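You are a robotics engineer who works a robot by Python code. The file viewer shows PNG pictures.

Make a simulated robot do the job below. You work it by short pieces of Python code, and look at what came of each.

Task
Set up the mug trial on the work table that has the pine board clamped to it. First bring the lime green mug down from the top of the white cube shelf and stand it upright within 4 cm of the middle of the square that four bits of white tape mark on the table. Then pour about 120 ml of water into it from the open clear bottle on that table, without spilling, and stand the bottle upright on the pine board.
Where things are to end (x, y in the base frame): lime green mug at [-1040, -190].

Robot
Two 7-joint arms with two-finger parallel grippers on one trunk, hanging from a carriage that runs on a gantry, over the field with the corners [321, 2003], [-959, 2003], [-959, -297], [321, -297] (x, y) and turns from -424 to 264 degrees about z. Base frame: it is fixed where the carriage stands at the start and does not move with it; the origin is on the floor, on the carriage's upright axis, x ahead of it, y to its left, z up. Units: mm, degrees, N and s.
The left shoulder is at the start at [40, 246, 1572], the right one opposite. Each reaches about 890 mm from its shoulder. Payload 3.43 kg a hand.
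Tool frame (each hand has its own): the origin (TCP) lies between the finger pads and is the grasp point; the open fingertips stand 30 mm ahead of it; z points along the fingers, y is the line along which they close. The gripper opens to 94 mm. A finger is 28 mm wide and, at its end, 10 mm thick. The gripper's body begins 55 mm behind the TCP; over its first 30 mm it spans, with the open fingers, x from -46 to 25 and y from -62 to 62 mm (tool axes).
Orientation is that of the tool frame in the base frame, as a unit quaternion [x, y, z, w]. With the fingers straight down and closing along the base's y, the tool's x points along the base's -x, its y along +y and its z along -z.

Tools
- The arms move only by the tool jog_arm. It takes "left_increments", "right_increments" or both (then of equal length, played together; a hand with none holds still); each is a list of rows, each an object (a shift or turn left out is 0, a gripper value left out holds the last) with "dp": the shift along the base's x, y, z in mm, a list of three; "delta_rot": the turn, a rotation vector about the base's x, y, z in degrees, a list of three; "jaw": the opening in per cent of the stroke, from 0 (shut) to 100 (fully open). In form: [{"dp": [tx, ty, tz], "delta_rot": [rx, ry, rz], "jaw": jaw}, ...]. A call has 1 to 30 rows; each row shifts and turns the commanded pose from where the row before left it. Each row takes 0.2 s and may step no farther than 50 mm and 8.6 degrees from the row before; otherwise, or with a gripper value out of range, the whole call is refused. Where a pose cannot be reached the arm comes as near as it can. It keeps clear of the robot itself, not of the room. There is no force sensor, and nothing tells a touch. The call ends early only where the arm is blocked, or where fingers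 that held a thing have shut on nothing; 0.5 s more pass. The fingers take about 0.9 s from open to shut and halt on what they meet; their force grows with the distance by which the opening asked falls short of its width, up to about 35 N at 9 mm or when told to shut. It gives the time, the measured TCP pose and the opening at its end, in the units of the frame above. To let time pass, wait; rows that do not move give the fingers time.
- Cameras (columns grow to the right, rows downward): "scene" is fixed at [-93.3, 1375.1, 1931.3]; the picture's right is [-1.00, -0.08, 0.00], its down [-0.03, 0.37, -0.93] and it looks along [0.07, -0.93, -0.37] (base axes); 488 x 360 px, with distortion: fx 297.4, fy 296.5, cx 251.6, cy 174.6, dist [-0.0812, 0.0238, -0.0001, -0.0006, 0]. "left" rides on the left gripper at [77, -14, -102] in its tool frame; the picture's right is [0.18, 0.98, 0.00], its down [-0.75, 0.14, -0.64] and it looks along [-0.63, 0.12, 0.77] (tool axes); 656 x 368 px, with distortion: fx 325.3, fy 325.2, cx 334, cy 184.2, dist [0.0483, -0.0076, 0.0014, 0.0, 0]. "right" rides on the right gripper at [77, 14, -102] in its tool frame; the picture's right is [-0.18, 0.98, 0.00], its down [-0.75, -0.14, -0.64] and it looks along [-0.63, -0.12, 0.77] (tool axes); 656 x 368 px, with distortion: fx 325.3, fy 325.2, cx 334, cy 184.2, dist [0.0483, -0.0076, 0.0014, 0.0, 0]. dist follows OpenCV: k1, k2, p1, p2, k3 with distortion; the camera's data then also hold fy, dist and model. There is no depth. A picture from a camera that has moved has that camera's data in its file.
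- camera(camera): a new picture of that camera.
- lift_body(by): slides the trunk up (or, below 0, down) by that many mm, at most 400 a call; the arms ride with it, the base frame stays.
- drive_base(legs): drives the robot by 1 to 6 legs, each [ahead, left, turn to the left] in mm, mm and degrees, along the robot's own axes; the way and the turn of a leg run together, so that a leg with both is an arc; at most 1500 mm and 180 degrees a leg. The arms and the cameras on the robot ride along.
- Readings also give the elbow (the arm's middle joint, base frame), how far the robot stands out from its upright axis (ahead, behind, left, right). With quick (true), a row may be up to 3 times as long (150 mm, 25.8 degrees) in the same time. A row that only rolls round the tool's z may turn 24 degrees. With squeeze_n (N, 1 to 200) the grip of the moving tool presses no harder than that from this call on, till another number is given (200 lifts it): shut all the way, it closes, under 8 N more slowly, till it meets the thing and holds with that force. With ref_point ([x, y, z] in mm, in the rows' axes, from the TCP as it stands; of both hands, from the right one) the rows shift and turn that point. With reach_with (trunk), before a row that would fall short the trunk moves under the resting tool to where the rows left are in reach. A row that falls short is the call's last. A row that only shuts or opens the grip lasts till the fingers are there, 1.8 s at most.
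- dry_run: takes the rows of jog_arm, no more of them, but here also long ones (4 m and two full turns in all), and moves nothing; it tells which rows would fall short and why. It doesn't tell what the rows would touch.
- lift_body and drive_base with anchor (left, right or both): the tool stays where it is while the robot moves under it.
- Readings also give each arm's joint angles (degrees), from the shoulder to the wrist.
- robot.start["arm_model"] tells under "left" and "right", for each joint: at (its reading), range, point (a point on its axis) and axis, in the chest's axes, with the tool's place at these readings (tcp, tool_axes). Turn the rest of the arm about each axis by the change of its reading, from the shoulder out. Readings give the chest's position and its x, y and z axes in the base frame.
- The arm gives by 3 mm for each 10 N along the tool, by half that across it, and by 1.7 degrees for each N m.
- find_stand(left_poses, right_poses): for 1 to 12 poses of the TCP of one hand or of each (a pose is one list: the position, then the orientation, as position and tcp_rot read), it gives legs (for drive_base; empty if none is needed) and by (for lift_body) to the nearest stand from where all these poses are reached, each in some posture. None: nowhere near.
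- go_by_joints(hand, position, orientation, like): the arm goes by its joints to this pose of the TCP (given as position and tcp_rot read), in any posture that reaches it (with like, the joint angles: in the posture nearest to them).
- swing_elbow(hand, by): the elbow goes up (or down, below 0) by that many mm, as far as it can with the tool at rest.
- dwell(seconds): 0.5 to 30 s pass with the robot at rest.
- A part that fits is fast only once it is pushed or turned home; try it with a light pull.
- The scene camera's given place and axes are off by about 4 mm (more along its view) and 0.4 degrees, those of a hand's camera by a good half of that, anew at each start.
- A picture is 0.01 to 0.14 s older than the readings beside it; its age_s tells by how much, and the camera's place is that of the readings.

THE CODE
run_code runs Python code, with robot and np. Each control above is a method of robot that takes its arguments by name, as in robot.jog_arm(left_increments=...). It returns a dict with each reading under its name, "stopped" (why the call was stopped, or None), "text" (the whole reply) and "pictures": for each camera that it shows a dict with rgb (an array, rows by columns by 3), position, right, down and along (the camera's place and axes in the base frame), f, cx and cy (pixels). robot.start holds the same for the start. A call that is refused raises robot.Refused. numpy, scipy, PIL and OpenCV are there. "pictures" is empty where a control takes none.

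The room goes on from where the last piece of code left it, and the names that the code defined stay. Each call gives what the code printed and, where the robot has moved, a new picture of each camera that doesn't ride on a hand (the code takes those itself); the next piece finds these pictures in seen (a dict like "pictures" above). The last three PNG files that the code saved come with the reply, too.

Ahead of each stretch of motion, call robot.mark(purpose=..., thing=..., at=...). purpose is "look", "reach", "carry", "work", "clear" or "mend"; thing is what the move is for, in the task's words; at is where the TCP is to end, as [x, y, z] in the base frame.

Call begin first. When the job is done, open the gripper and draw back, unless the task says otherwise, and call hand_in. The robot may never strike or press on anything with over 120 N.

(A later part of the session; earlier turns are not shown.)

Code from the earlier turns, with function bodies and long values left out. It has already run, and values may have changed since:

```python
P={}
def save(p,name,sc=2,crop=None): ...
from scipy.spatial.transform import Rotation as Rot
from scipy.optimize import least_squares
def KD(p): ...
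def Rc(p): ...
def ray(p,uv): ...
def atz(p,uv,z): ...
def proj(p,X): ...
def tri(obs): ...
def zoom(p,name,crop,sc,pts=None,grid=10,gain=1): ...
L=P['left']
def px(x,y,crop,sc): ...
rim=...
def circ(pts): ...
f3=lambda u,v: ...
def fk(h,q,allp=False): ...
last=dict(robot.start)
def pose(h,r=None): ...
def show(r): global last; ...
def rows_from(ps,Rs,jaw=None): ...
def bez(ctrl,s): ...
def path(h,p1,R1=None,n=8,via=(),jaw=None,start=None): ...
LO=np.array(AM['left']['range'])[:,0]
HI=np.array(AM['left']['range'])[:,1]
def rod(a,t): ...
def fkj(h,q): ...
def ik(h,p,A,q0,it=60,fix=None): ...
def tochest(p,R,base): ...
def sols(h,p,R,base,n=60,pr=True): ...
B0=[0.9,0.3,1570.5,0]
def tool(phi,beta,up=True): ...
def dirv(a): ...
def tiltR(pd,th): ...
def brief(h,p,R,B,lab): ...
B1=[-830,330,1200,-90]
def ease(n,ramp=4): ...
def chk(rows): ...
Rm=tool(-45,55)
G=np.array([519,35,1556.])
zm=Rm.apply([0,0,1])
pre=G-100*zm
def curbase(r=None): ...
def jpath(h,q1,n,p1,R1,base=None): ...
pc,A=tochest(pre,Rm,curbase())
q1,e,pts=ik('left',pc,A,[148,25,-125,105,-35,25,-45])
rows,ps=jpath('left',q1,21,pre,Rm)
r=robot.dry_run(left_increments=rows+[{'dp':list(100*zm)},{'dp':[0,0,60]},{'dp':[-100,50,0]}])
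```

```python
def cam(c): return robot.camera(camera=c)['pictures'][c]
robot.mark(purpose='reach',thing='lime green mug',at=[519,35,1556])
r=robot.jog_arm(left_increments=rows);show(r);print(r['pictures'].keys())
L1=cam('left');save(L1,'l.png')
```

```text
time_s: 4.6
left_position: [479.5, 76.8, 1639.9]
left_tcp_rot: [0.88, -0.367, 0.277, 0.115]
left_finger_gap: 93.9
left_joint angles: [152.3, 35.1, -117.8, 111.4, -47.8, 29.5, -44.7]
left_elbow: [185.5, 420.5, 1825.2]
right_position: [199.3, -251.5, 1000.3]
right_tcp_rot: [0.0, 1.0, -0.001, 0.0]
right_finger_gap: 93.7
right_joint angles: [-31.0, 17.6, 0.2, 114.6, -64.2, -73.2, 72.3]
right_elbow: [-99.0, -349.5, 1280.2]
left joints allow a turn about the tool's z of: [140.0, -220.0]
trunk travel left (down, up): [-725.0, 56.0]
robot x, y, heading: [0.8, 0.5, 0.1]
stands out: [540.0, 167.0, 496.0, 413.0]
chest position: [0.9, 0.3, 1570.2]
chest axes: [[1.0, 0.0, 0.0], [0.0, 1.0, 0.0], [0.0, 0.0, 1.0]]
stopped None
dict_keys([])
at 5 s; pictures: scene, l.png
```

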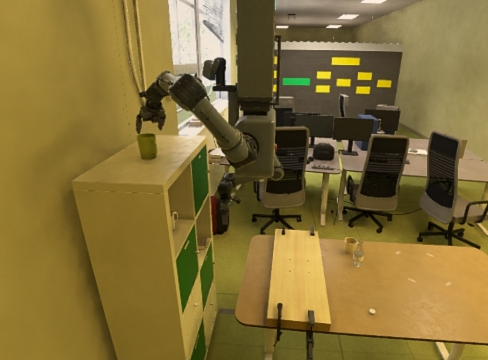

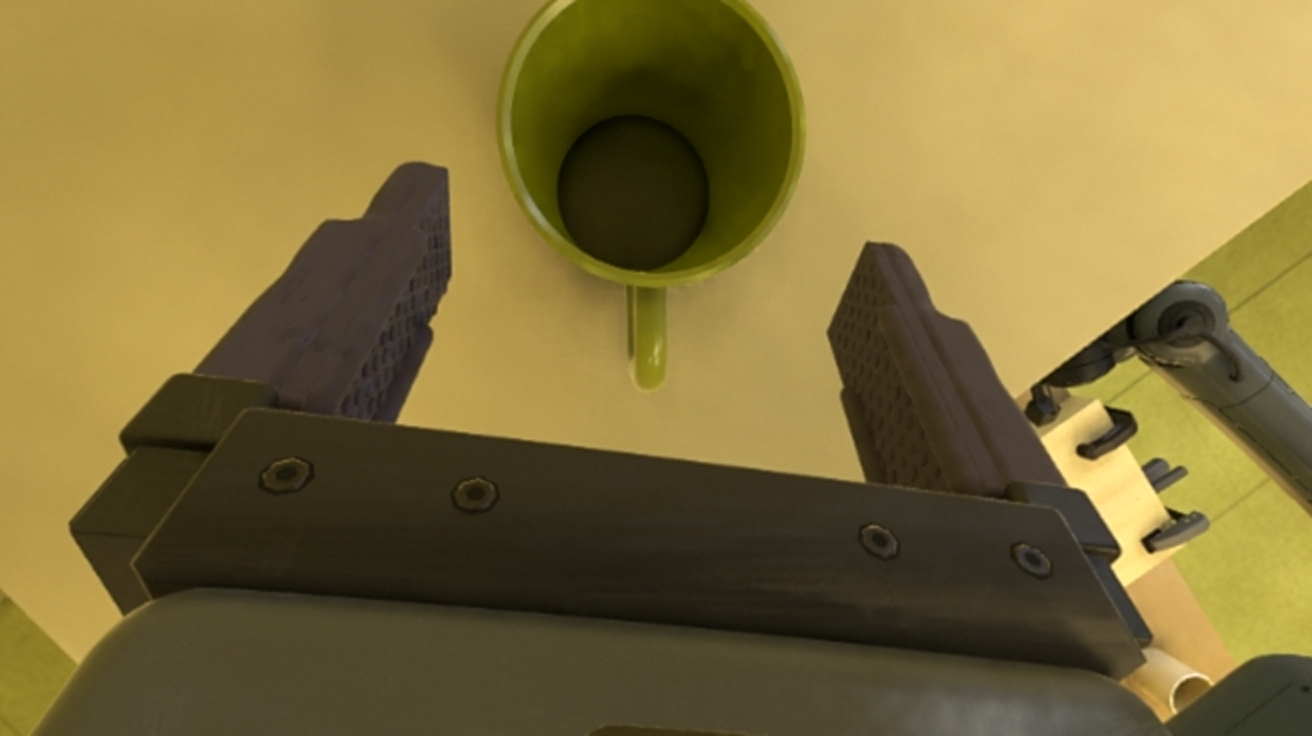

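```python
from scipy.ndimage import map_coordinates, gaussian_filter1d
def ring(c,r,angs): a=np.radians(np.array(angs,float));return np.c_[c[0]+r*np.cos(a),c[1]+r*np.sin(a),np.full(len(a),c[2])]
def edges(p,c,r,angs,w=4,sign=0,ch=None):
    im=np.asarray(p['rgb']).astype(float);out=[]
    for a in angs:
        rr=np.linspace(r-w,r+w,81);X=np.array([ring(c,x,[a])[0] for x in rr]);uv=proj(p,X)
        if uv[:,1].min()<1 or uv[:,0].min()<1: continue
        pr=np.array([map_coordinates(im[...,k],[uv[:,1],uv[:,0]],order=3) for k in range(3)])
        g=gaussian_filter1d(pr,2,axis=1,order=1)
        g=np.linalg.norm(g,axis=0) if sign==0 else sign*(g.sum(0) if ch is None else g[ch])
        i=g.argmax()
        if 3<i<77: out.append(uv[i])
    return np.array(out)
print(L1['position'],L1['age_s'])
man=[(u/2-.25,v/2-.25) for u,v in [(497,120),(806,130),(750,0),(547,0),(700,279),(560,255),(780,213),(515,200)]]
c0,r0,_=circ([atz(L1,u,1580) for u in man]);print(c0,r0)
E1=edges(L1,[*c0,1580],r0,[a for a in range(0,360,6) if abs(a-142)>14],2.0,1,0)
for z in [1574,1577,1580,1583,1586]:
    print(z,circ([atz(L1,u,z) for u in E1]),circ([atz(L,u,z) for u in rim]))
manb=[(u/2-.25,v/2-.25) for u,v in [(558,190),(709,190),(635,115),(580,137),(690,140),(690,243)]]
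cb,rb,_=circ([atz(L1,u,1480) for u in manb])
Eb=edges(L1,[*cb,1480],rb,[a for a in range(0,360,6) if abs(a-130)>60],3,1)
for z in [1470,1475,1480,1485,1490]: print(z,circ([atz(L1,u,z) for u in Eb]))
zoom(L1,'a.png',(235,0,420,205),5,np.r_[E1,Eb],20,1.3)
p,R=pose('left')
tips=proj(L1,[p+R.apply([x,y,30]) for x in(-14,-10,0,10,14) for y in(-47,47)])
zoom(L1,'b.png',(180,60,480,200),4,tips,20)
```

```text
[ 492.4   83.2 1765.9] 0.048
[522.9   41.36] 43.01048713472594
1574 (array([524.  ,  40.12]), np.float64(43.99390289600799), np.float64(0.7031492791797749)) (array([523.36,  36.91]), np.float64(44.17898741995249), np.float64(0.3340175906189783))
1577 (array([523.5,  40.8]), np.float64(43.30613995338983), np.float64(0.6921568464672472)) (array([521.39,  36.01]), np.float64(43.765584543285755), np.float64(0.3308920361216215))
1580 (array([523.01,  41.47]), np.float64(42.618377010773976), np.float64(0.6811644137547395)) (array([519.41,  35.11]), np.float64(43.352181666615934), np.float64(0.32776648162421995))
1583 (array([522.52,  42.14]), np.float64(41.93061406815745), np.float64(0.6701719810422154)) (array([517.44,  34.21]), np.float64(42.938778789944706), np.float64(0.32464092712686826))
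1586 (array([522.02,  42.82]), np.float64(41.24285112554277), np.float64(0.6591795483296949)) (array([515.47,  33.3 ]), np.float64(42.52537591328385), np.float64(0.32151537262949254))
1470 (array([523.87,  40.69]), np.float64(33.98732182648782), np.float64(0.09800596308347141))
1475 (array([523.33,  41.4 ]), np.float64(33.41301763881217), np.float64(0.0963498974686782))
1480 (array([522.8 ,  42.12]), np.float64(32.838713451134964), np.float64(0.09469383185388883))
1485 (array([522.27,  42.84]), np.float64(32.264409263466405), np.float64(0.09303776623908853))
1490 (array([521.74,  43.56]), np.float64(31.690105075790022), np.float64(0.09138170062430166))
at 5 s; pictures: a.png, b.png
```

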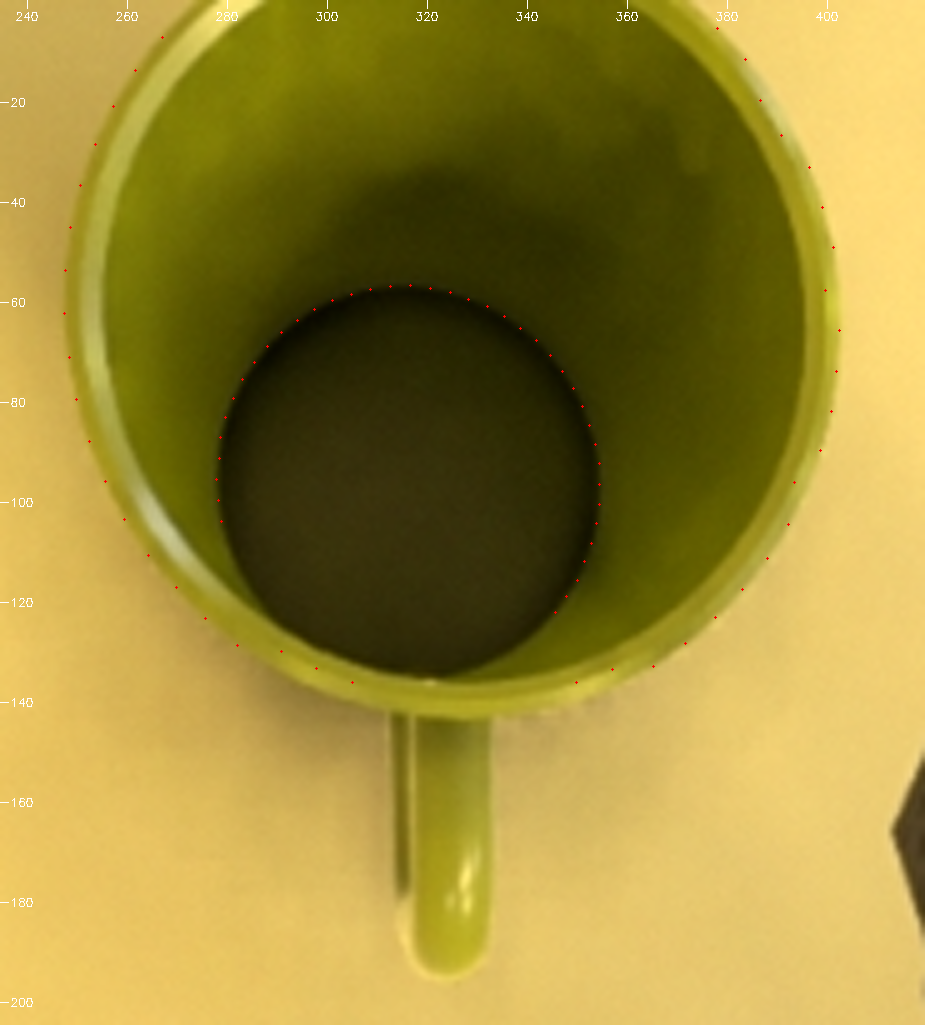

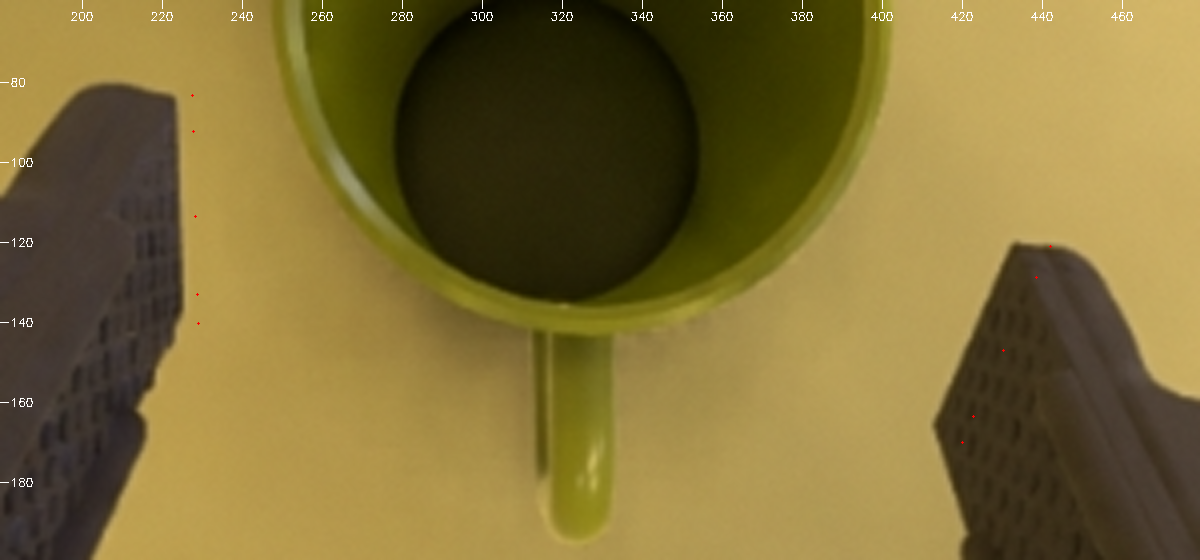

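```python
zoom(L1,'a.png',(90,170,290,290),6,None,10,2.2)
zoom(L1,'b.png',(390,200,590,320),6,None,10,2.2)
zoom(P['right'],'c.png',(90,60,600,320),3,None,20,1.8)
```

```text
at 5 s; pictures: a.png, b.png, c.png
```

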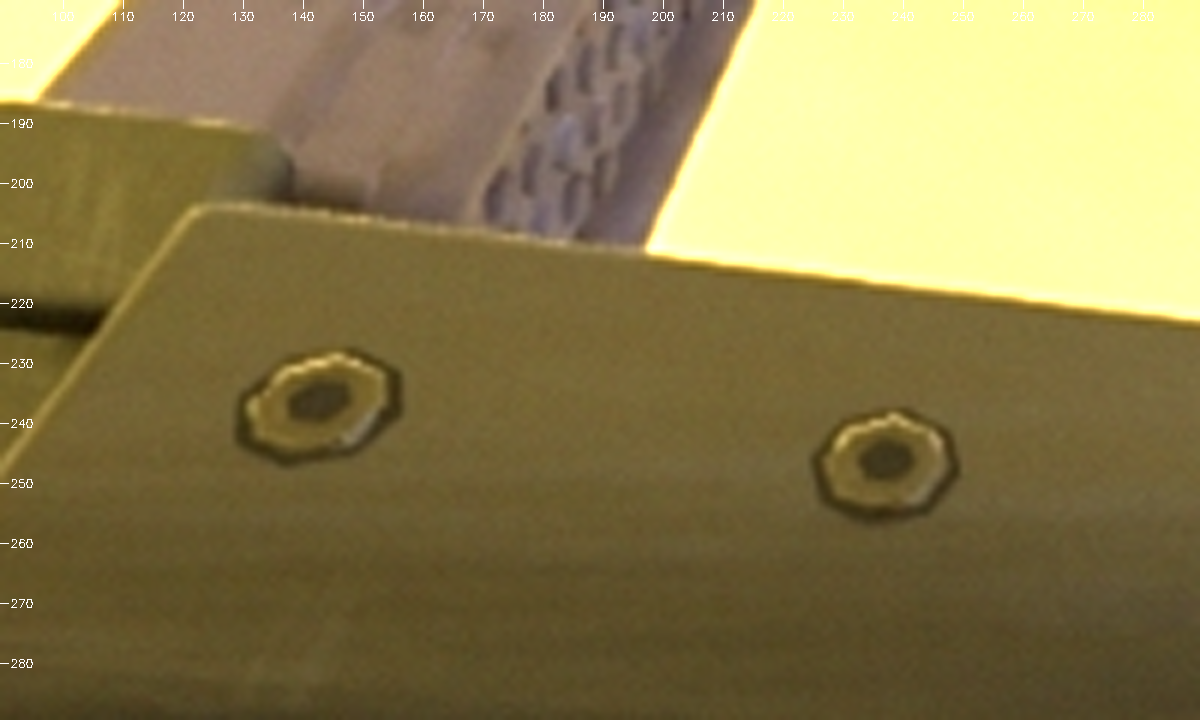

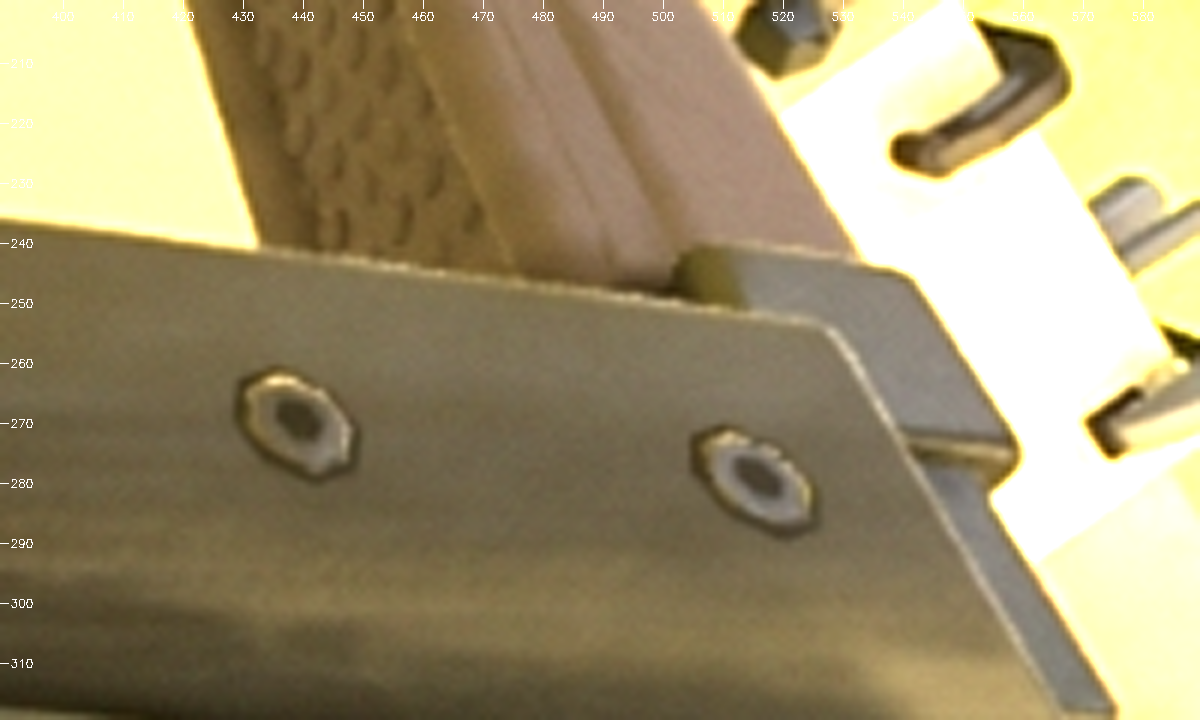

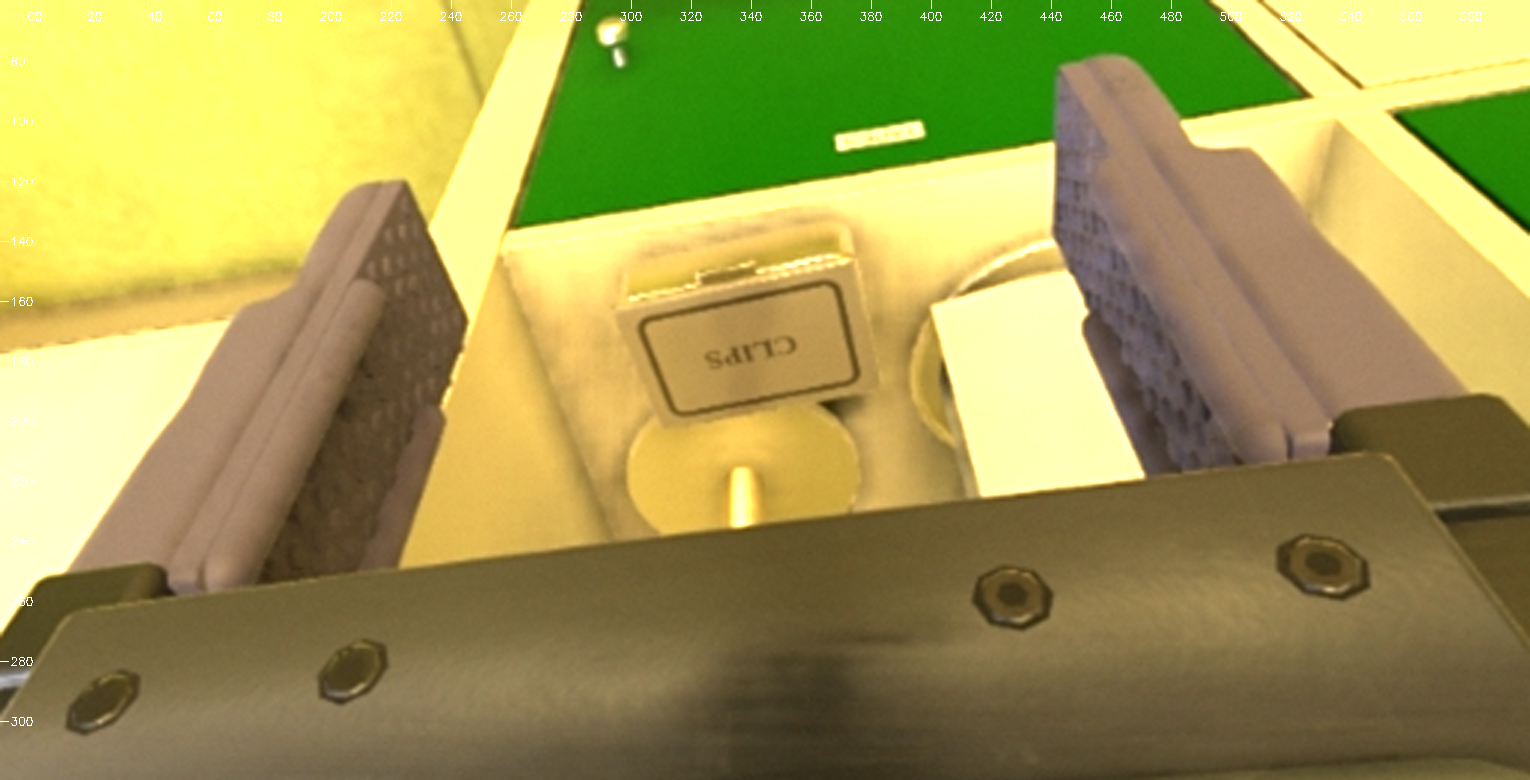

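```python
def toolcam(p,h,r):
    t,R=pose(h,r);q=dict(p);q['position']=R.inv().apply(np.array(p['position'])-t)
    for k in('right','down','along'): q[k]=R.inv().apply(np.array(p[k]))
    return q
TL=toolcam(L,'left',robot.start);TR=toolcam(P['right'],'right',robot.start)
print(TL['position'],toolcam(L1,'left',last)['position'],TR['position'],Rc(TL),Rc(TR))
def corr(p,d):
    q=dict(p);M=Rc(p);q['position']=np.array(p['position'])+M.T@d[:3]
    M2=(M.T@Rot.from_rotvec(np.radians(d[3:])).as_matrix()).T
    q['right'],q['down'],q['along']=M2;return q
fl=[px(319,407,(90,170),6),px(886,466,(90,170),6),px(296,424,(390,200),6),px(755,482,(390,200),6),(223.3,83.5),(433,120),(225,137),(412.7,165.8)]
fr=[px(x,y,(90,60),3) for x,y in [(103,702),(353,671),(1013,597),(1323,567),(403,180),(1059,65),(468,320),(1054,235)]]
E1=edges(L1,[*c0,1580],43.1,[a for a in range(0,360,4) if abs(a-142)>14],1.0,1,0)
E0=np.array(rim)
def res(x):
    dl,dr=x[:6],x[6:12];xs,y1,y2,zs,xt,xb,zt_,yt=x[12:20];cx,cy,cz,r=x[20:24]
    F=[[xs,-y2,zs],[xs,-y1,zs],[xs,y1,zs],[xs,y2,zs],[xt,-yt,zt_],[xt,yt,zt_],[xb,-yt,zt_],[xb,yt,zt_]]
    e=[((proj(corr(TL,dl),F)-fl)/.6).ravel(),((proj(corr(TR,dr),F)-fr)/.6).ravel(),dl/[2,2,3,.25,.25,.25],dr/[2,2,3,.25,.25,.25],[(xs-24)/3,(xt-13)/2,(xb+13)/2,(zt_-30)/1,(yt-47)/.3]]
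    for p,E,s in[(L,E0,1.5),(L1,E1,3)]:
        q=corr(p,dl);e.append([(np.linalg.norm(atz(q,u,cz)[:2]-[cx,cy])-r)/s for u in E])
    return np.concatenate(e)
x0=np.r_[np.zeros(12),24,20,40,-62,13,-13,30,47,520,39,1578,43]
o=least_squares(res,x0);x=o.x;sd=np.sqrt(np.diag(np.linalg.inv(o.jac.T@o.jac)))
print(x[:6],x[6:12],x[12:20],x[20:],o.cost);print(sd);print(o.fun[:32])
DL,DR=x[:6].copy(),x[6:12].copy()
p,R=pose('left');print('rim centre in tool',R.inv().apply(x[20:23]-p))
for z in [1572,1575,1578,1581]: print(z,circ([atz(corr(L1,DL),u,z) for u in E1]),circ([atz(corr(L,DL),u,z) for u in rim]))
```

```text
[  76.32  -13.25 -102.55] [  75.84  -13.78 -100.7 ] [  78.2    15.2  -100.43] [[ 0.18  0.98 -0.  ]
 [-0.75  0.14 -0.64]
 [-0.63  0.12  0.77]] [[-0.18  0.98 -0.  ]
 [-0.75 -0.14 -0.64]
 [-0.63 -0.12  0.77]]
[ 1.42  0.27 -1.58 -0.1   0.24  0.03] [-1.05  2.25  3.93 -0.14  0.07 -0.23] [ 23.26  21.24  38.71 -62.02  13.22 -13.54  29.94  47.01] [ 521.55   39.3  1577.45   43.93] 6.425997862882672
[0.38 0.79 1.16 0.15 0.13 0.09 0.41 0.77 1.14 0.17 0.14 0.09 1.11 0.36 0.64 1.11 0.66 0.69 0.87 0.28 0.71 0.54 1.67 0.41]
[-0.05 -0.01 -0.09  0.01  0.02  0.13 -0.25 -0.23 -0.2  -0.01  0.3  -0.1   0.16  0.03  0.9   0.14 -0.22  0.13  0.07  0.21 -0.05  0.15 -0.07 -0.38  0.47 -0.7
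  0.12  0.63  0.47  1.12 -0.47 -1.04]
rim centre in tool [10.35 -3.41 83.4 ]
1572 (array([522.58,  37.91]), np.float64(45.15597753257045), np.float64(0.15366740221539912)) (array([525.04,  41.12]), np.float64(44.76764755989979), np.float64(0.3360228191307814))
1575 (array([522.1 ,  38.59]), np.float64(44.46352038562694), np.float64(0.15131094584505253)) (array([523.06,  40.2 ]), np.float64(44.35310768740547), np.float64(0.3329113119556433))
1578 (array([521.63,  39.27]), np.float64(43.771063238675765), np.float64(0.14895448947472328)) (array([521.08,  39.28]), np.float64(43.93856781491094), np.float64(0.3297998047804804))
1581 (array([521.15,  39.95]), np.float64(43.078606091730265), np.float64(0.1465980331043867)) (array([519.1 ,  38.36]), np.float64(43.52402794241957), np.float64(0.32668829760531637))
at 5 s; pictures: none, as the robot has not moved
```

```python
def cam(c,cal=True):
    global last
    r=robot.camera(camera=c);p=r['pictures'][c]
    if 'left_position' in r: last=r
    p=dict(p);p['raw']=dict(p);p['read']={k:v for k,v in r.items() if k not in('pictures','text')}
    return corr(p,{'left':DL,'right':DR}[c]) if cal and c!='scene' else p
L2=cam('left');print(L2['read']);print(L2['raw']['position'],L1['position'])
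E2=edges(L2,[521.5,39.3,1577.5],43.9,[a for a in range(0,360,4) if abs(a-142)>14],1.5,1,0)
print(circ([atz(L2,u,1577.5) for u in E2]))
zoom(L2,'a.png',(235,0,420,205),5,E2,20,1.3)
```

```text
{'stopped': None, 'taken': ''}
[ 492.4   83.2 1765.9] [ 492.4   83.2 1765.9]
(array([521.39,  39.53]), np.float64(43.84079692380919), np.float64(0.41371528306702104))
at 5 s; pictures: a.png
```

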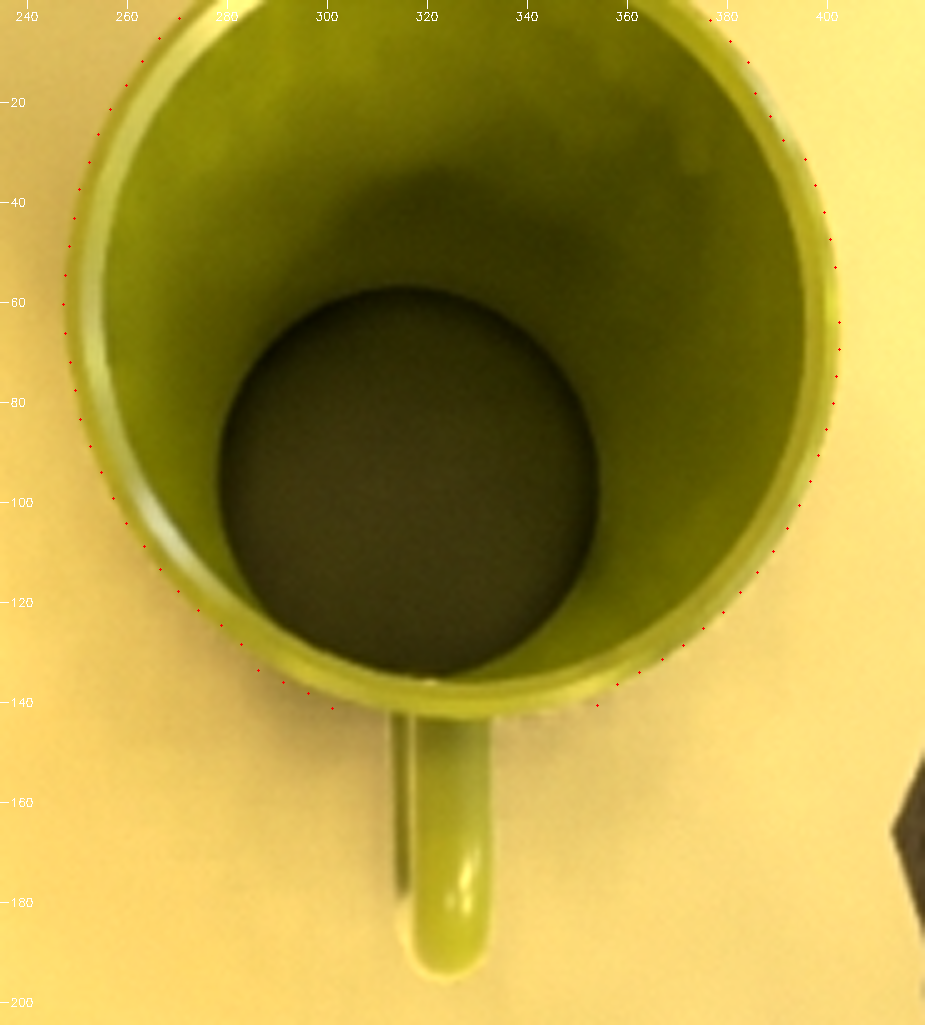

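```python
def cam(c,cal=True):
    p=dict(robot.camera(camera=c)['pictures'][c]);p['raw']=dict(p)
    return corr(p,{'left':DL,'right':DR}[c]) if cal and c!='scene' else p
def campose(p,h):
    T={'left':TL,'right':TR}[h];M=Rc(p['raw']).T@Rc(T);R=Rot.from_matrix(M)
    return np.array(p['raw']['position'])-R.apply([77,-14 if h=='left' else 14,-102]),R
pc_,Rc_=campose(L2,'left');print(pc_,np.degrees((Rc_*Rm.inv()).as_rotvec()))
G=np.array([523.3,36.8,1557.5])
mid=G-52*zm
rows=path('left',mid,None,4,start=(pc_,Rm));chk(rows)
r=robot.jog_arm(left_increments=rows);show(r)
L3=cam('left');save(L3,'l.png')
E3=edges(L3,[521.5,39.3,1577.5],43.9,[a for a in range(0,360,4) if abs(a-142)>14],2,1,0)
c,rr,sd=circ([atz(L3,u,1577.5) for u in E3]);print(c,rr,sd)
p3,R3=campose(L3,'left');print(mid,p3,'rim in tool',R3.inv().apply(np.r_[c,1577.5]-p3))
```

```text
[ 479.43   76.62 1638.16] [ 0.03 -0.08 -0.09]
n 4 max dp 17.0 max rot 0.0
time_s: 5.8
left_position: [500.9, 56.1, 1600.6]
left_tcp_rot: [0.88, -0.367, 0.278, 0.114]
left_finger_gap: 93.9
left_joint angles: [146.6, 32.1, -118.3, 110.5, -45.2, 24.0, -44.5]
left_elbow: [218.4, 402.0, 1815.1]
right_position: [199.3, -251.6, 1000.4]
right_tcp_rot: [0.0, 1.0, -0.001, 0.0]
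right_finger_gap: 93.7
right_joint angles: [-31.0, 17.6, 0.2, 114.6, -64.2, -73.2, 72.3]
right_elbow: [-99.0, -349.5, 1280.2]
left joints allow a turn about the tool's z of: [140.0, -220.0]
trunk travel left (down, up): [-725.0, 56.0]
robot x, y, heading: [0.8, 0.5, 0.1]
stands out: [562.0, 167.0, 480.0, 414.0]
chest position: [0.9, 0.3, 1570.2]
chest axes: [[1.0, 0.0, 0.0], [0.0, 1.0, 0.0], [0.0, 0.0, 1.0]]
stopped None
[521.46  39.12] 43.770331362816215 1.0638258105860168
[ 502.21   57.89 1600.1 ] [ 500.75   59.73 1599.94] rim in tool [11.1  -0.04 35.13]
at 6 s; pictures: scene, l.png
```

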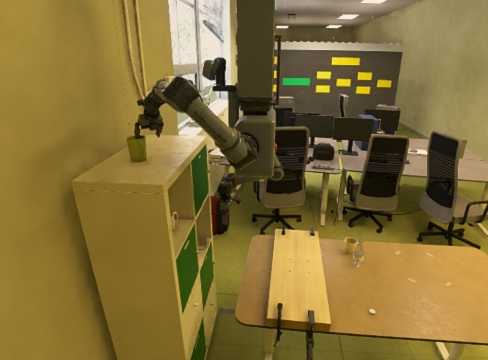

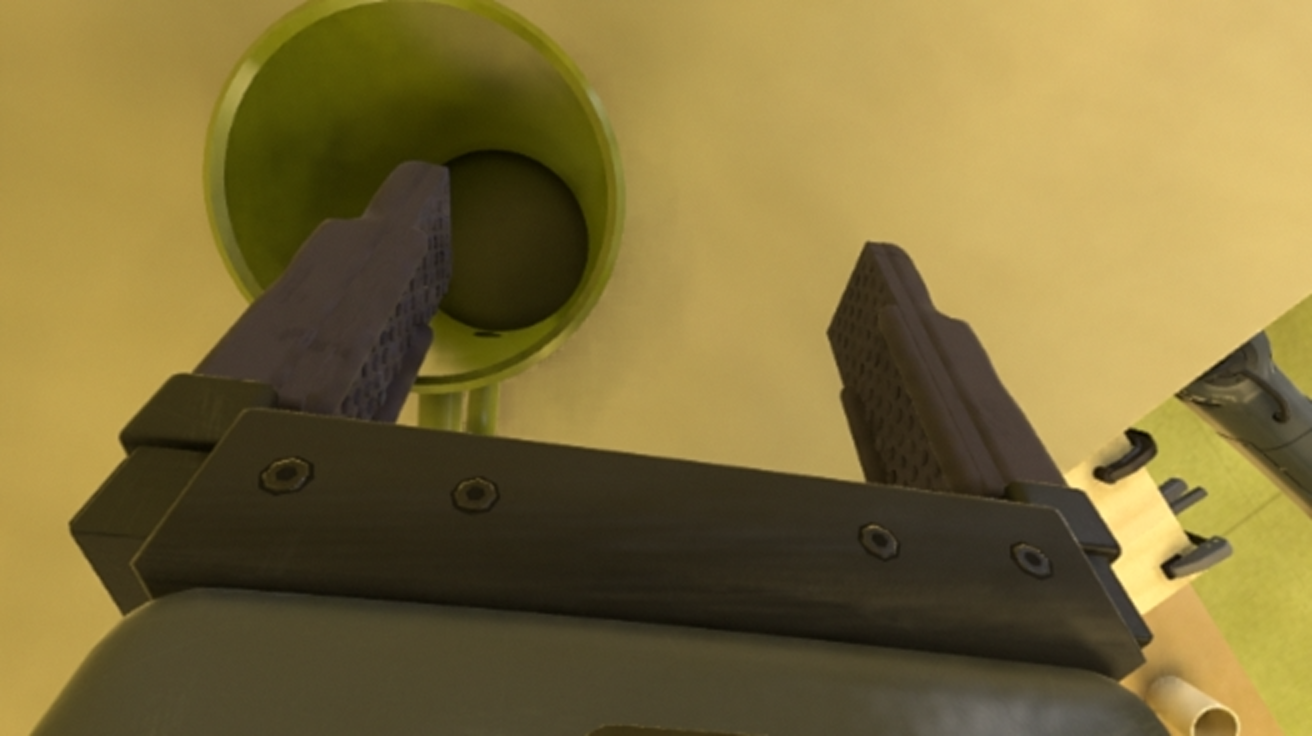

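```python
L4=cam('left');S4=cam('scene')
man=[(u/2-.25,v/2-.25) for u,v in [(204,170),(625,190),(300,5),(500,3),(590,85),(560,343),(450,391),(245,298)]]
c0,r0,sd=circ([atz(L4,u,1577.5) for u in man]);print(c0,r0,sd)
angs=[a for a in range(0,360,4) if not 85<a<175]
E4=edges(L4,[*c0,1577.5],r0,angs,1.2,1,0)
for z in [1574,1577.5,1581]: print(z,circ([atz(L4,u,z) for u in E4]))
manb=[(u/2-.25,v/2-.25) for u,v in [(495,150),(550,169),(587,240),(560,306),(500,330),(450,316)]]
cb,rb,_=circ([atz(L4,u,1478) for u in manb])
Eb4=edges(L4,[*cb,1478],rb,[a for a in range(0,360,6) if abs(a-60)>65],2,1)
for z in [1470,1475,1480,1485]: print(z,circ([atz(L4,u,z) for u in Eb4]),circ([atz(corr(L1,DL),u,z) for u in Eb]))
c,rr,sd=circ([atz(L4,u,1577.5) for u in E4])
p3,R3=campose(L4,'left');print(p3,np.degrees((R3*Rm.inv()).as_rotvec()),'rim in tool',R3.inv().apply(np.r_[c,1577.5]-p3))
zoom(L4,'a.png',(90,0,330,230),4,np.r_[E4,Eb4],20,1.3)
zoom(S4,'b.png',(110,90,190,175),10,proj(S4,np.r_[ring([*c,1577.5],43.9,range(0,360,30)),ring([*c,1472],36.5,range(0,360,30))]))
```

```text
[554.92  80.79] 43.84620690624178 0.09836869332247769
1574 (array([555.68,  81.37]), np.float64(45.06825070008383), np.float64(0.17781027620997475))
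1577.5 (array([554.72,  81.01]), np.float64(44.05340422038216), np.float64(0.17380634594720018))
1581 (array([553.75,  80.64]), np.float64(43.038557740693626), np.float64(0.16980241568442045))
1470 (array([555.27,  80.93]), np.float64(34.25682103043999), np.float64(0.10720517221878373)) (array([522.01,  38.76]), np.float64(34.18562150484517), np.float64(0.09848016661635876))
1475 (array([554.45,  80.63]), np.float64(33.59659181064763), np.float64(0.10513901473298179)) (array([521.5,  39.5]), np.float64(33.61133127807897), np.float64(0.09682578109612529))
1480 (array([553.64,  80.32]), np.float64(32.93636259084175), np.float64(0.10307285724716901)) (array([520.99,  40.23]), np.float64(33.037041051310474), np.float64(0.09517139557588469))
1485 (array([552.82,  80.01]), np.float64(32.27613337105935), np.float64(0.10100669976137365)) (array([520.48,  40.96]), np.float64(32.46275082454082), np.float64(0.09351701005564692))
[ 500.75   59.73 1599.94] [ 0.17 -0.09 -0.09] rim in tool [  5.93 -53.17  31.72]
at 6 s; pictures: a.png, b.png
```

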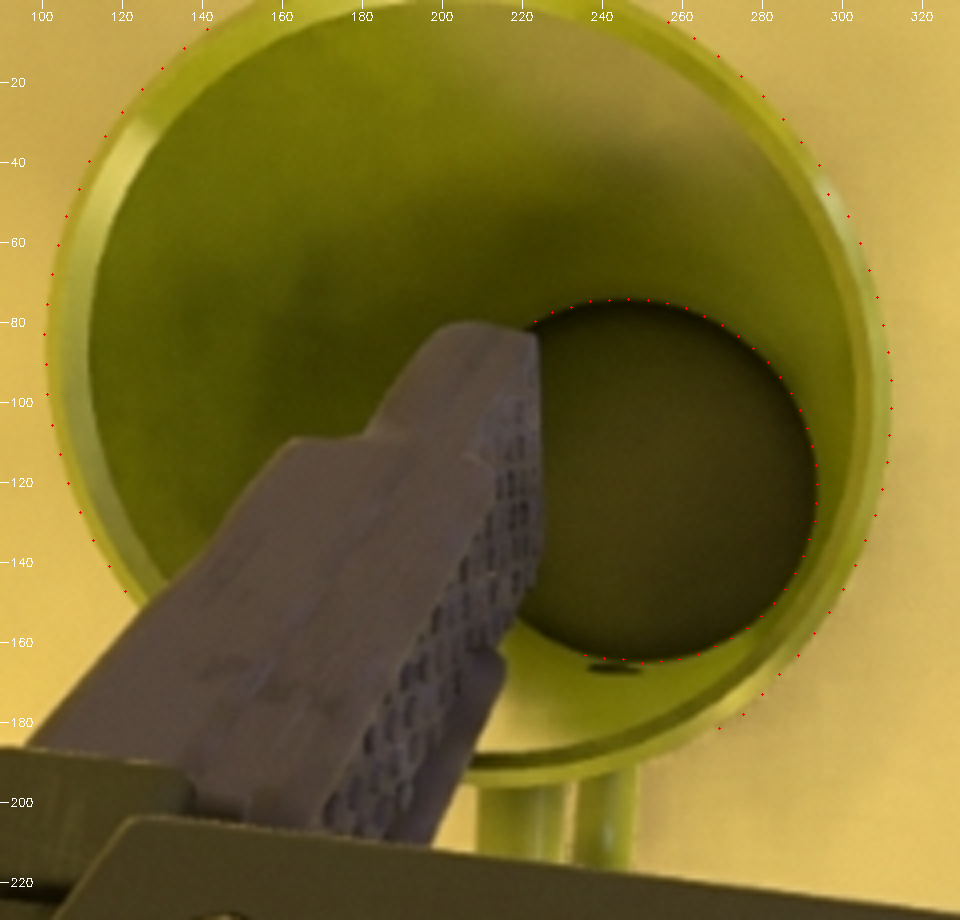

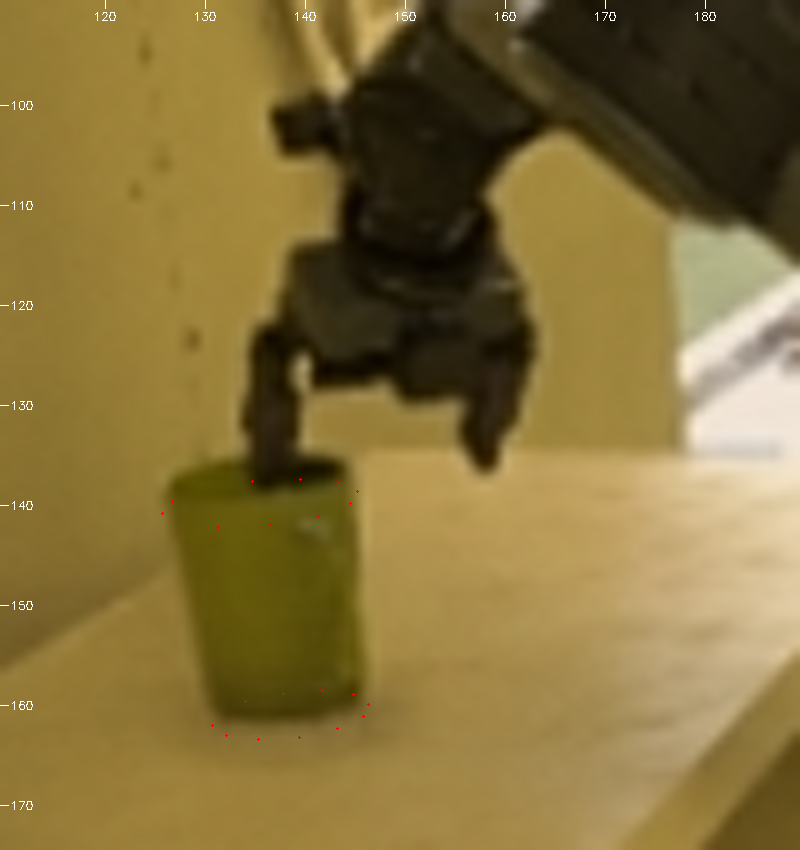

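```python
MC=np.array([554.7,80.9,1577.5])
G=MC+[1.9,-1.9,-20]
mid=G-64*zm
rows=path('left',mid,None,6,via=[p3+[0,0,30],mid+[0,0,22]],start=(p3,Rm));chk(rows)
d=robot.dry_run(left_increments=rows+[{'dp':list(64*zm)},{'dp':[0,0,60]},{'dp':[-100,0,0]}]);print(d['text'])
if 'every' in d['text']:
    robot.mark(purpose='mend',thing='lime green mug',at=[float(v) for v in mid])
    r=robot.jog_arm(left_increments=rows);show(r)
    L5=cam('left')
    E5=edges(L5,MC,43.9,[a for a in range(0,360,4) if abs(a-142)>14 and abs(a-50)>25 and abs(a-220)>25],1.5,1,0)
    c,rr,sd=circ([atz(L5,u,1577.5) for u in E5]);print(c,rr,sd,len(E5))
    p5,R5=campose(L5,'left');print(mid,p5,'rim in tool',R5.inv().apply(np.r_[c,1577.5]-p5))
    zoom(L5,'a.png',(170,0,490,240),4,E5,20)
```

```text
n 6 max dp 20.0 max rot 0.0
every row is in reach
time_s: 7.4
left_position: [532.4, 103.1, 1610.9]
left_tcp_rot: [0.88, -0.367, 0.278, 0.114]
left_finger_gap: 93.9
left_joint angles: [147.4, 35.1, -122.7, 105.3, -45.3, 28.1, -52.6]
left_elbow: [210.0, 419.4, 1808.7]
right_position: [199.3, -251.4, 1000.4]
right_tcp_rot: [0.0, 1.0, -0.001, 0.0]
right_finger_gap: 93.7
right_joint angles: [-31.0, 17.5, 0.3, 114.7, -64.4, -73.2, 72.3]
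right_elbow: [-101.6, -348.8, 1278.3]
left joints allow a turn about the tool's z of: [130.0, -230.0]
trunk travel left (down, up): [-725.0, 56.0]
robot x, y, heading: [0.8, 0.5, 0.1]
stands out: [593.0, 167.0, 500.0, 413.0]
chest position: [-0.1, -0.4, 1571.1]
chest axes: [[1.0, 0.0, 0.0], [0.0, 1.0, 0.0], [0.0, 0.0, 1.0]]
stopped None
[555.06  80.27] 43.85020973819826 0.40235979701867575 53
[ 530.64  104.96 1609.93] [ 531.72  105.12 1610.14] rim in tool [ 9.15  1.13 46.29]
at 7 s; pictures: scene, a.png
```

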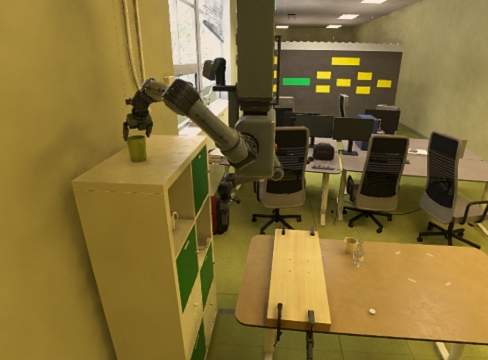

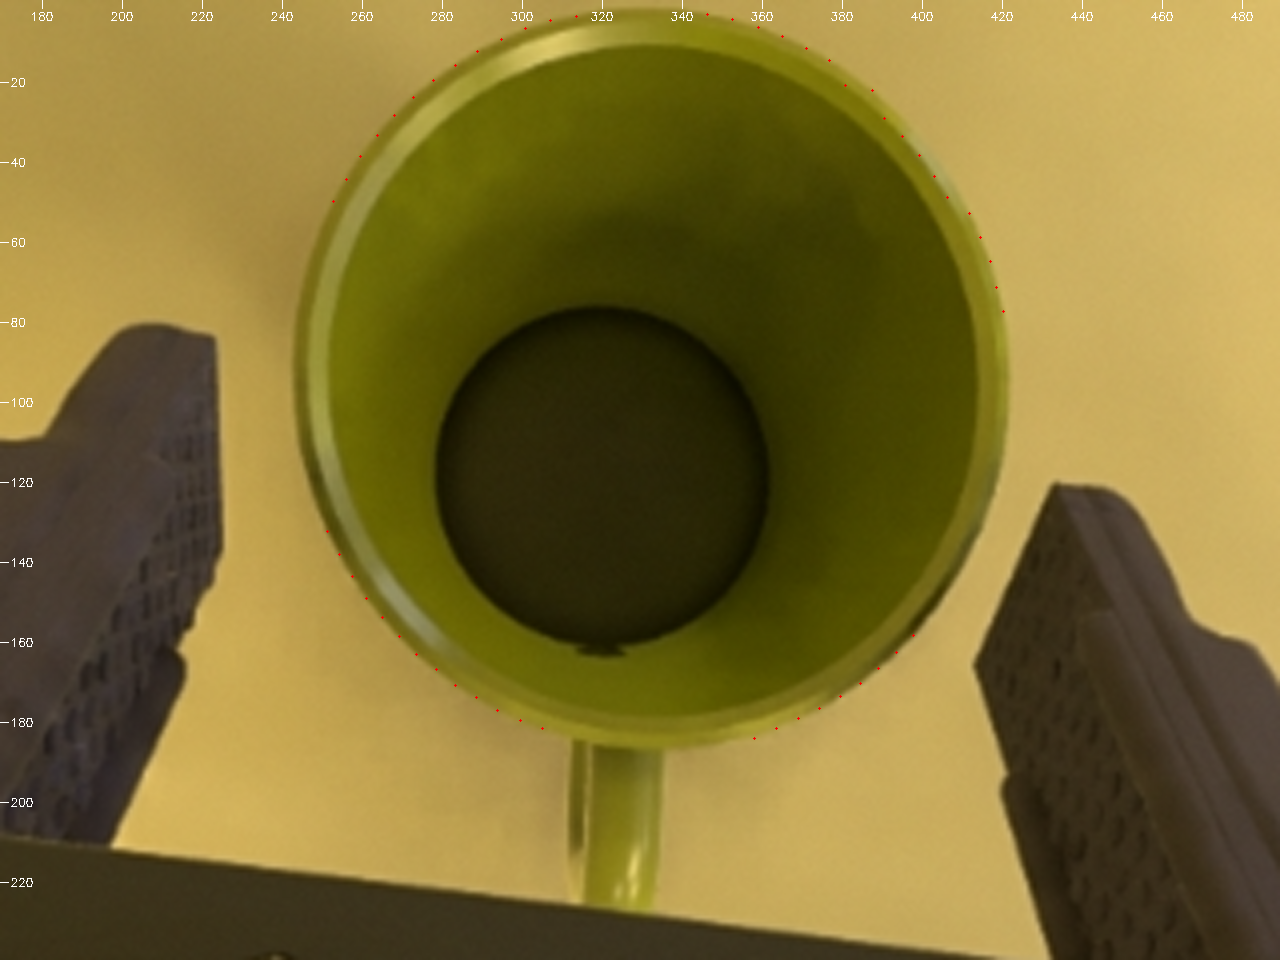

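```python
tgt=p5+Rm.apply([0,1.3,63.5])
robot.mark(purpose='reach',thing='lime green mug',at=[float(v) for v in tgt])
rows=path('left',tgt,None,6,via=[p5+Rm.apply([0,1.5,30])],start=(p5,Rm));chk(rows)
r=robot.jog_arm(left_increments=rows);show(r)
L6=cam('left');p6,R6=campose(L6,'left');print(tgt,p6)
zoom(L6,'a.png',(130,20,530,270),3,proj(L6,ring([555,80.3,1577.5],43.9,range(0,360,10))),20)
```

```text
n 6 max dp 16.1 max rot 0.0
time_s: 9.0
left_position: [555.8, 75.3, 1558.7]
left_tcp_rot: [0.88, -0.367, 0.278, 0.114]
left_finger_gap: 93.9
left_joint angles: [139.8, 31.1, -122.7, 103.8, -41.8, 21.5, -51.9]
left_elbow: [248.0, 399.4, 1792.2]
right_position: [199.3, -251.5, 1000.3]
right_tcp_rot: [0.0, 1.0, -0.001, 0.0]
right_finger_gap: 93.7
right_joint angles: [-31.0, 17.5, 0.3, 114.7, -64.4, -73.2, 72.3]
right_elbow: [-98.5, -346.6, 1276.9]
left joints allow a turn about the tool's z of: [130.0, -240.0]
trunk travel left (down, up): [-725.0, 56.0]
robot x, y, heading: [0.8, 0.5, 0.1]
stands out: [617.0, 167.0, 478.0, 413.0]
chest position: [-0.1, -0.4, 1571.1]
chest axes: [[1.0, 0.0, 0.0], [0.0, 1.0, 0.0], [0.0, 0.0, 1.0]]
stopped None
[ 556.56   78.45 1558.12] [ 557.47   77.25 1557.54]
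at 9 s; pictures: scene, a.png
```

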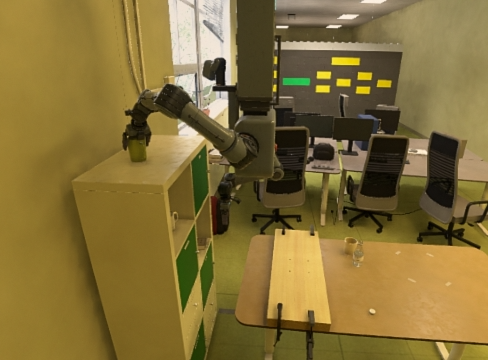

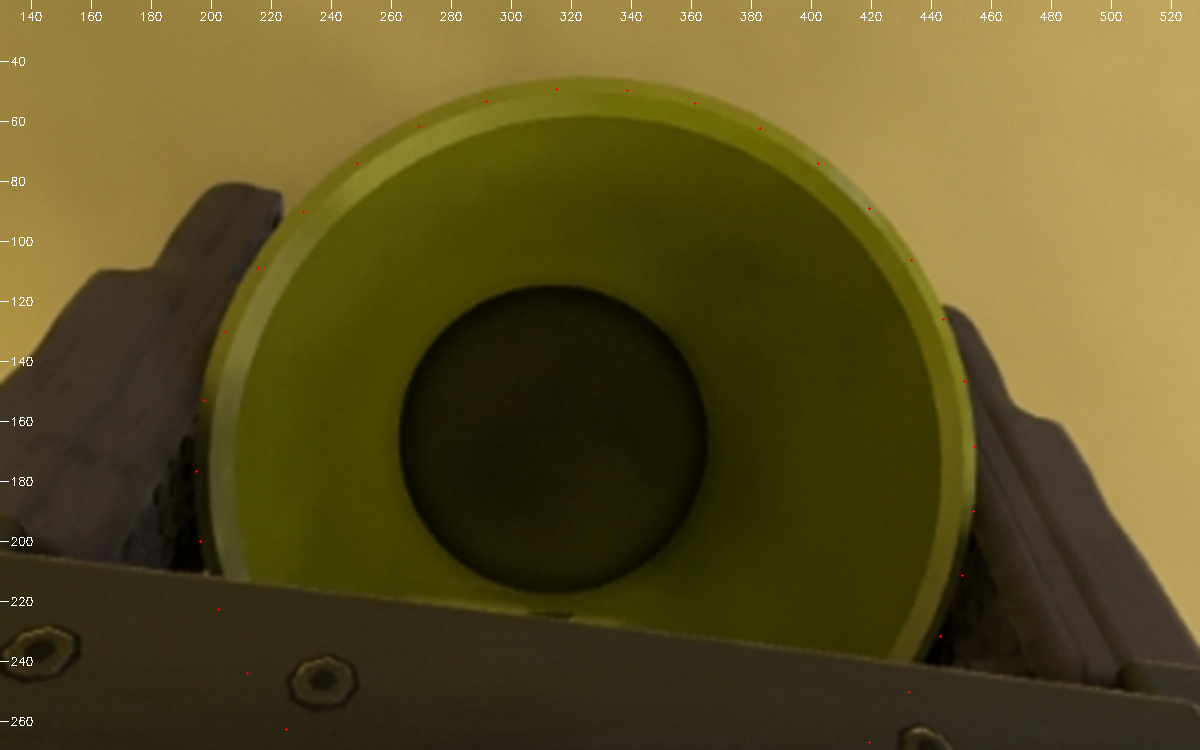

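```python
r=robot.jog_arm(left_increments=[{'jaw':0}],squeeze_n=30);show(r)
L7=cam('left');p7,R7=campose(L7,'left');print(p7)
def fitring(p,c,z,r,angs,w,sign,ch=None,it=2):
    for i in range(it):
        E=edges(p,[c[0],c[1],z],r,angs,w,sign,ch);X=np.array([atz(p,u,z) for u in E]);c,r,sd=circ(X)
        k=abs(np.linalg.norm(X[:,:2]-c,axis=1)-r)<max(2*sd,.15);E=E[k];c,r,sd=circ(X[k]);w=w*.6
    return c,r,sd,E
L1c=corr(L1,DL)
for nm,p,c in [('L1',L1c,[521.5,39.3]),('L5',L5,[555,80.3]),('L6',L6,[555.5,79.5]),('L7',L7,[555.5,79.5])]:
    an=[a for a in range(0,360,5) if abs(a-135)>62]
    cb,rb,sd,E=fitring(p,c,1475,33.6,an,3,1)
    ci,ri,sdi,Ei=fitring(p,c,1575.5,40.2,an,1.6,1)
    print(nm,p['position'],'bottom',[circ([atz(p,u,z) for u in E])[1].round(2) for z in(1470,1475,1480,1485)],cb,sd.round(2),'inner rim',[circ([atz(p,u,z) for u in Ei])[1].round(2) for z in(1573.5,1575.5,1577.5,1579.5)],ci,sdi.round(2))
save(L7,'l.png')
```

```text
time_s: 10.0
left_position: [555.6, 75.3, 1558.8]
left_tcp_rot: [0.88, -0.367, 0.278, 0.115]
left_finger_gap: 89.9
left_joint angles: [139.8, 31.2, -122.6, 103.8, -41.8, 21.5, -51.9]
left_elbow: [248.0, 399.4, 1792.2]
right_position: [199.3, -251.5, 1000.3]
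right_tcp_rot: [0.0, 1.0, -0.001, 0.0]
right_finger_gap: 93.7
right_joint angles: [-31.0, 17.5, 0.3, 114.7, -64.4, -73.2, 72.3]
right_elbow: [-98.6, -345.6, 1277.2]
left joints allow a turn about the tool's z of: [130.0, -240.0]
trunk travel left (down, up): [-725.0, 56.0]
robot x, y, heading: [0.8, 0.5, 0.1]
stands out: [616.0, 167.0, 478.0, 413.0]
chest position: [-0.1, -0.4, 1571.1]
chest axes: [[1.0, 0.0, 0.0], [0.0, 1.0, 0.0], [0.0, 0.0, 1.0]]
stopped None
[ 557.22   77.3  1557.55]
L1 [ 491.56   82.27 1767.63] bottom [np.float64(34.2), np.float64(33.62), np.float64(33.05), np.float64(32.47)] [521.48  39.49] 0.08 inner rim [np.float64(40.71), np.float64(40.29), np.float64(39.87), np.float64(39.45)] [521.95  38.75] 0.05
L5 [ 543.66  110.67 1739.63] bottom [np.float64(34.24), np.float64(33.61), np.float64(32.97), np.float64(32.34)] [555.16  80.22] 0.08 inner rim [np.float64(40.93), np.float64(40.43), np.float64(39.94), np.float64(39.45)] [555.18  79.61] 0.05
L6 [ 569.56   82.56 1687.03] bottom [np.float64(34.3), np.float64(33.51), np.float64(32.72), np.float64(31.93)] [556.28  79.83] 0.07 inner rim [np.float64(41.35), np.float64(40.62), np.float64(39.89), np.float64(39.17)] [555.76  79.68] 0.06
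L7 [ 569.36   82.67 1687.03] bottom [np.float64(34.3), np.float64(33.51), np.float64(32.72), np.float64(31.93)] [555.72  79.66] 0.07 inner rim [np.float64(41.31), np.float64(40.58), np.float64(39.85), np.float64(39.12)] [555.13  79.44] 0.05
at 10 s; pictures: scene, l.png
```

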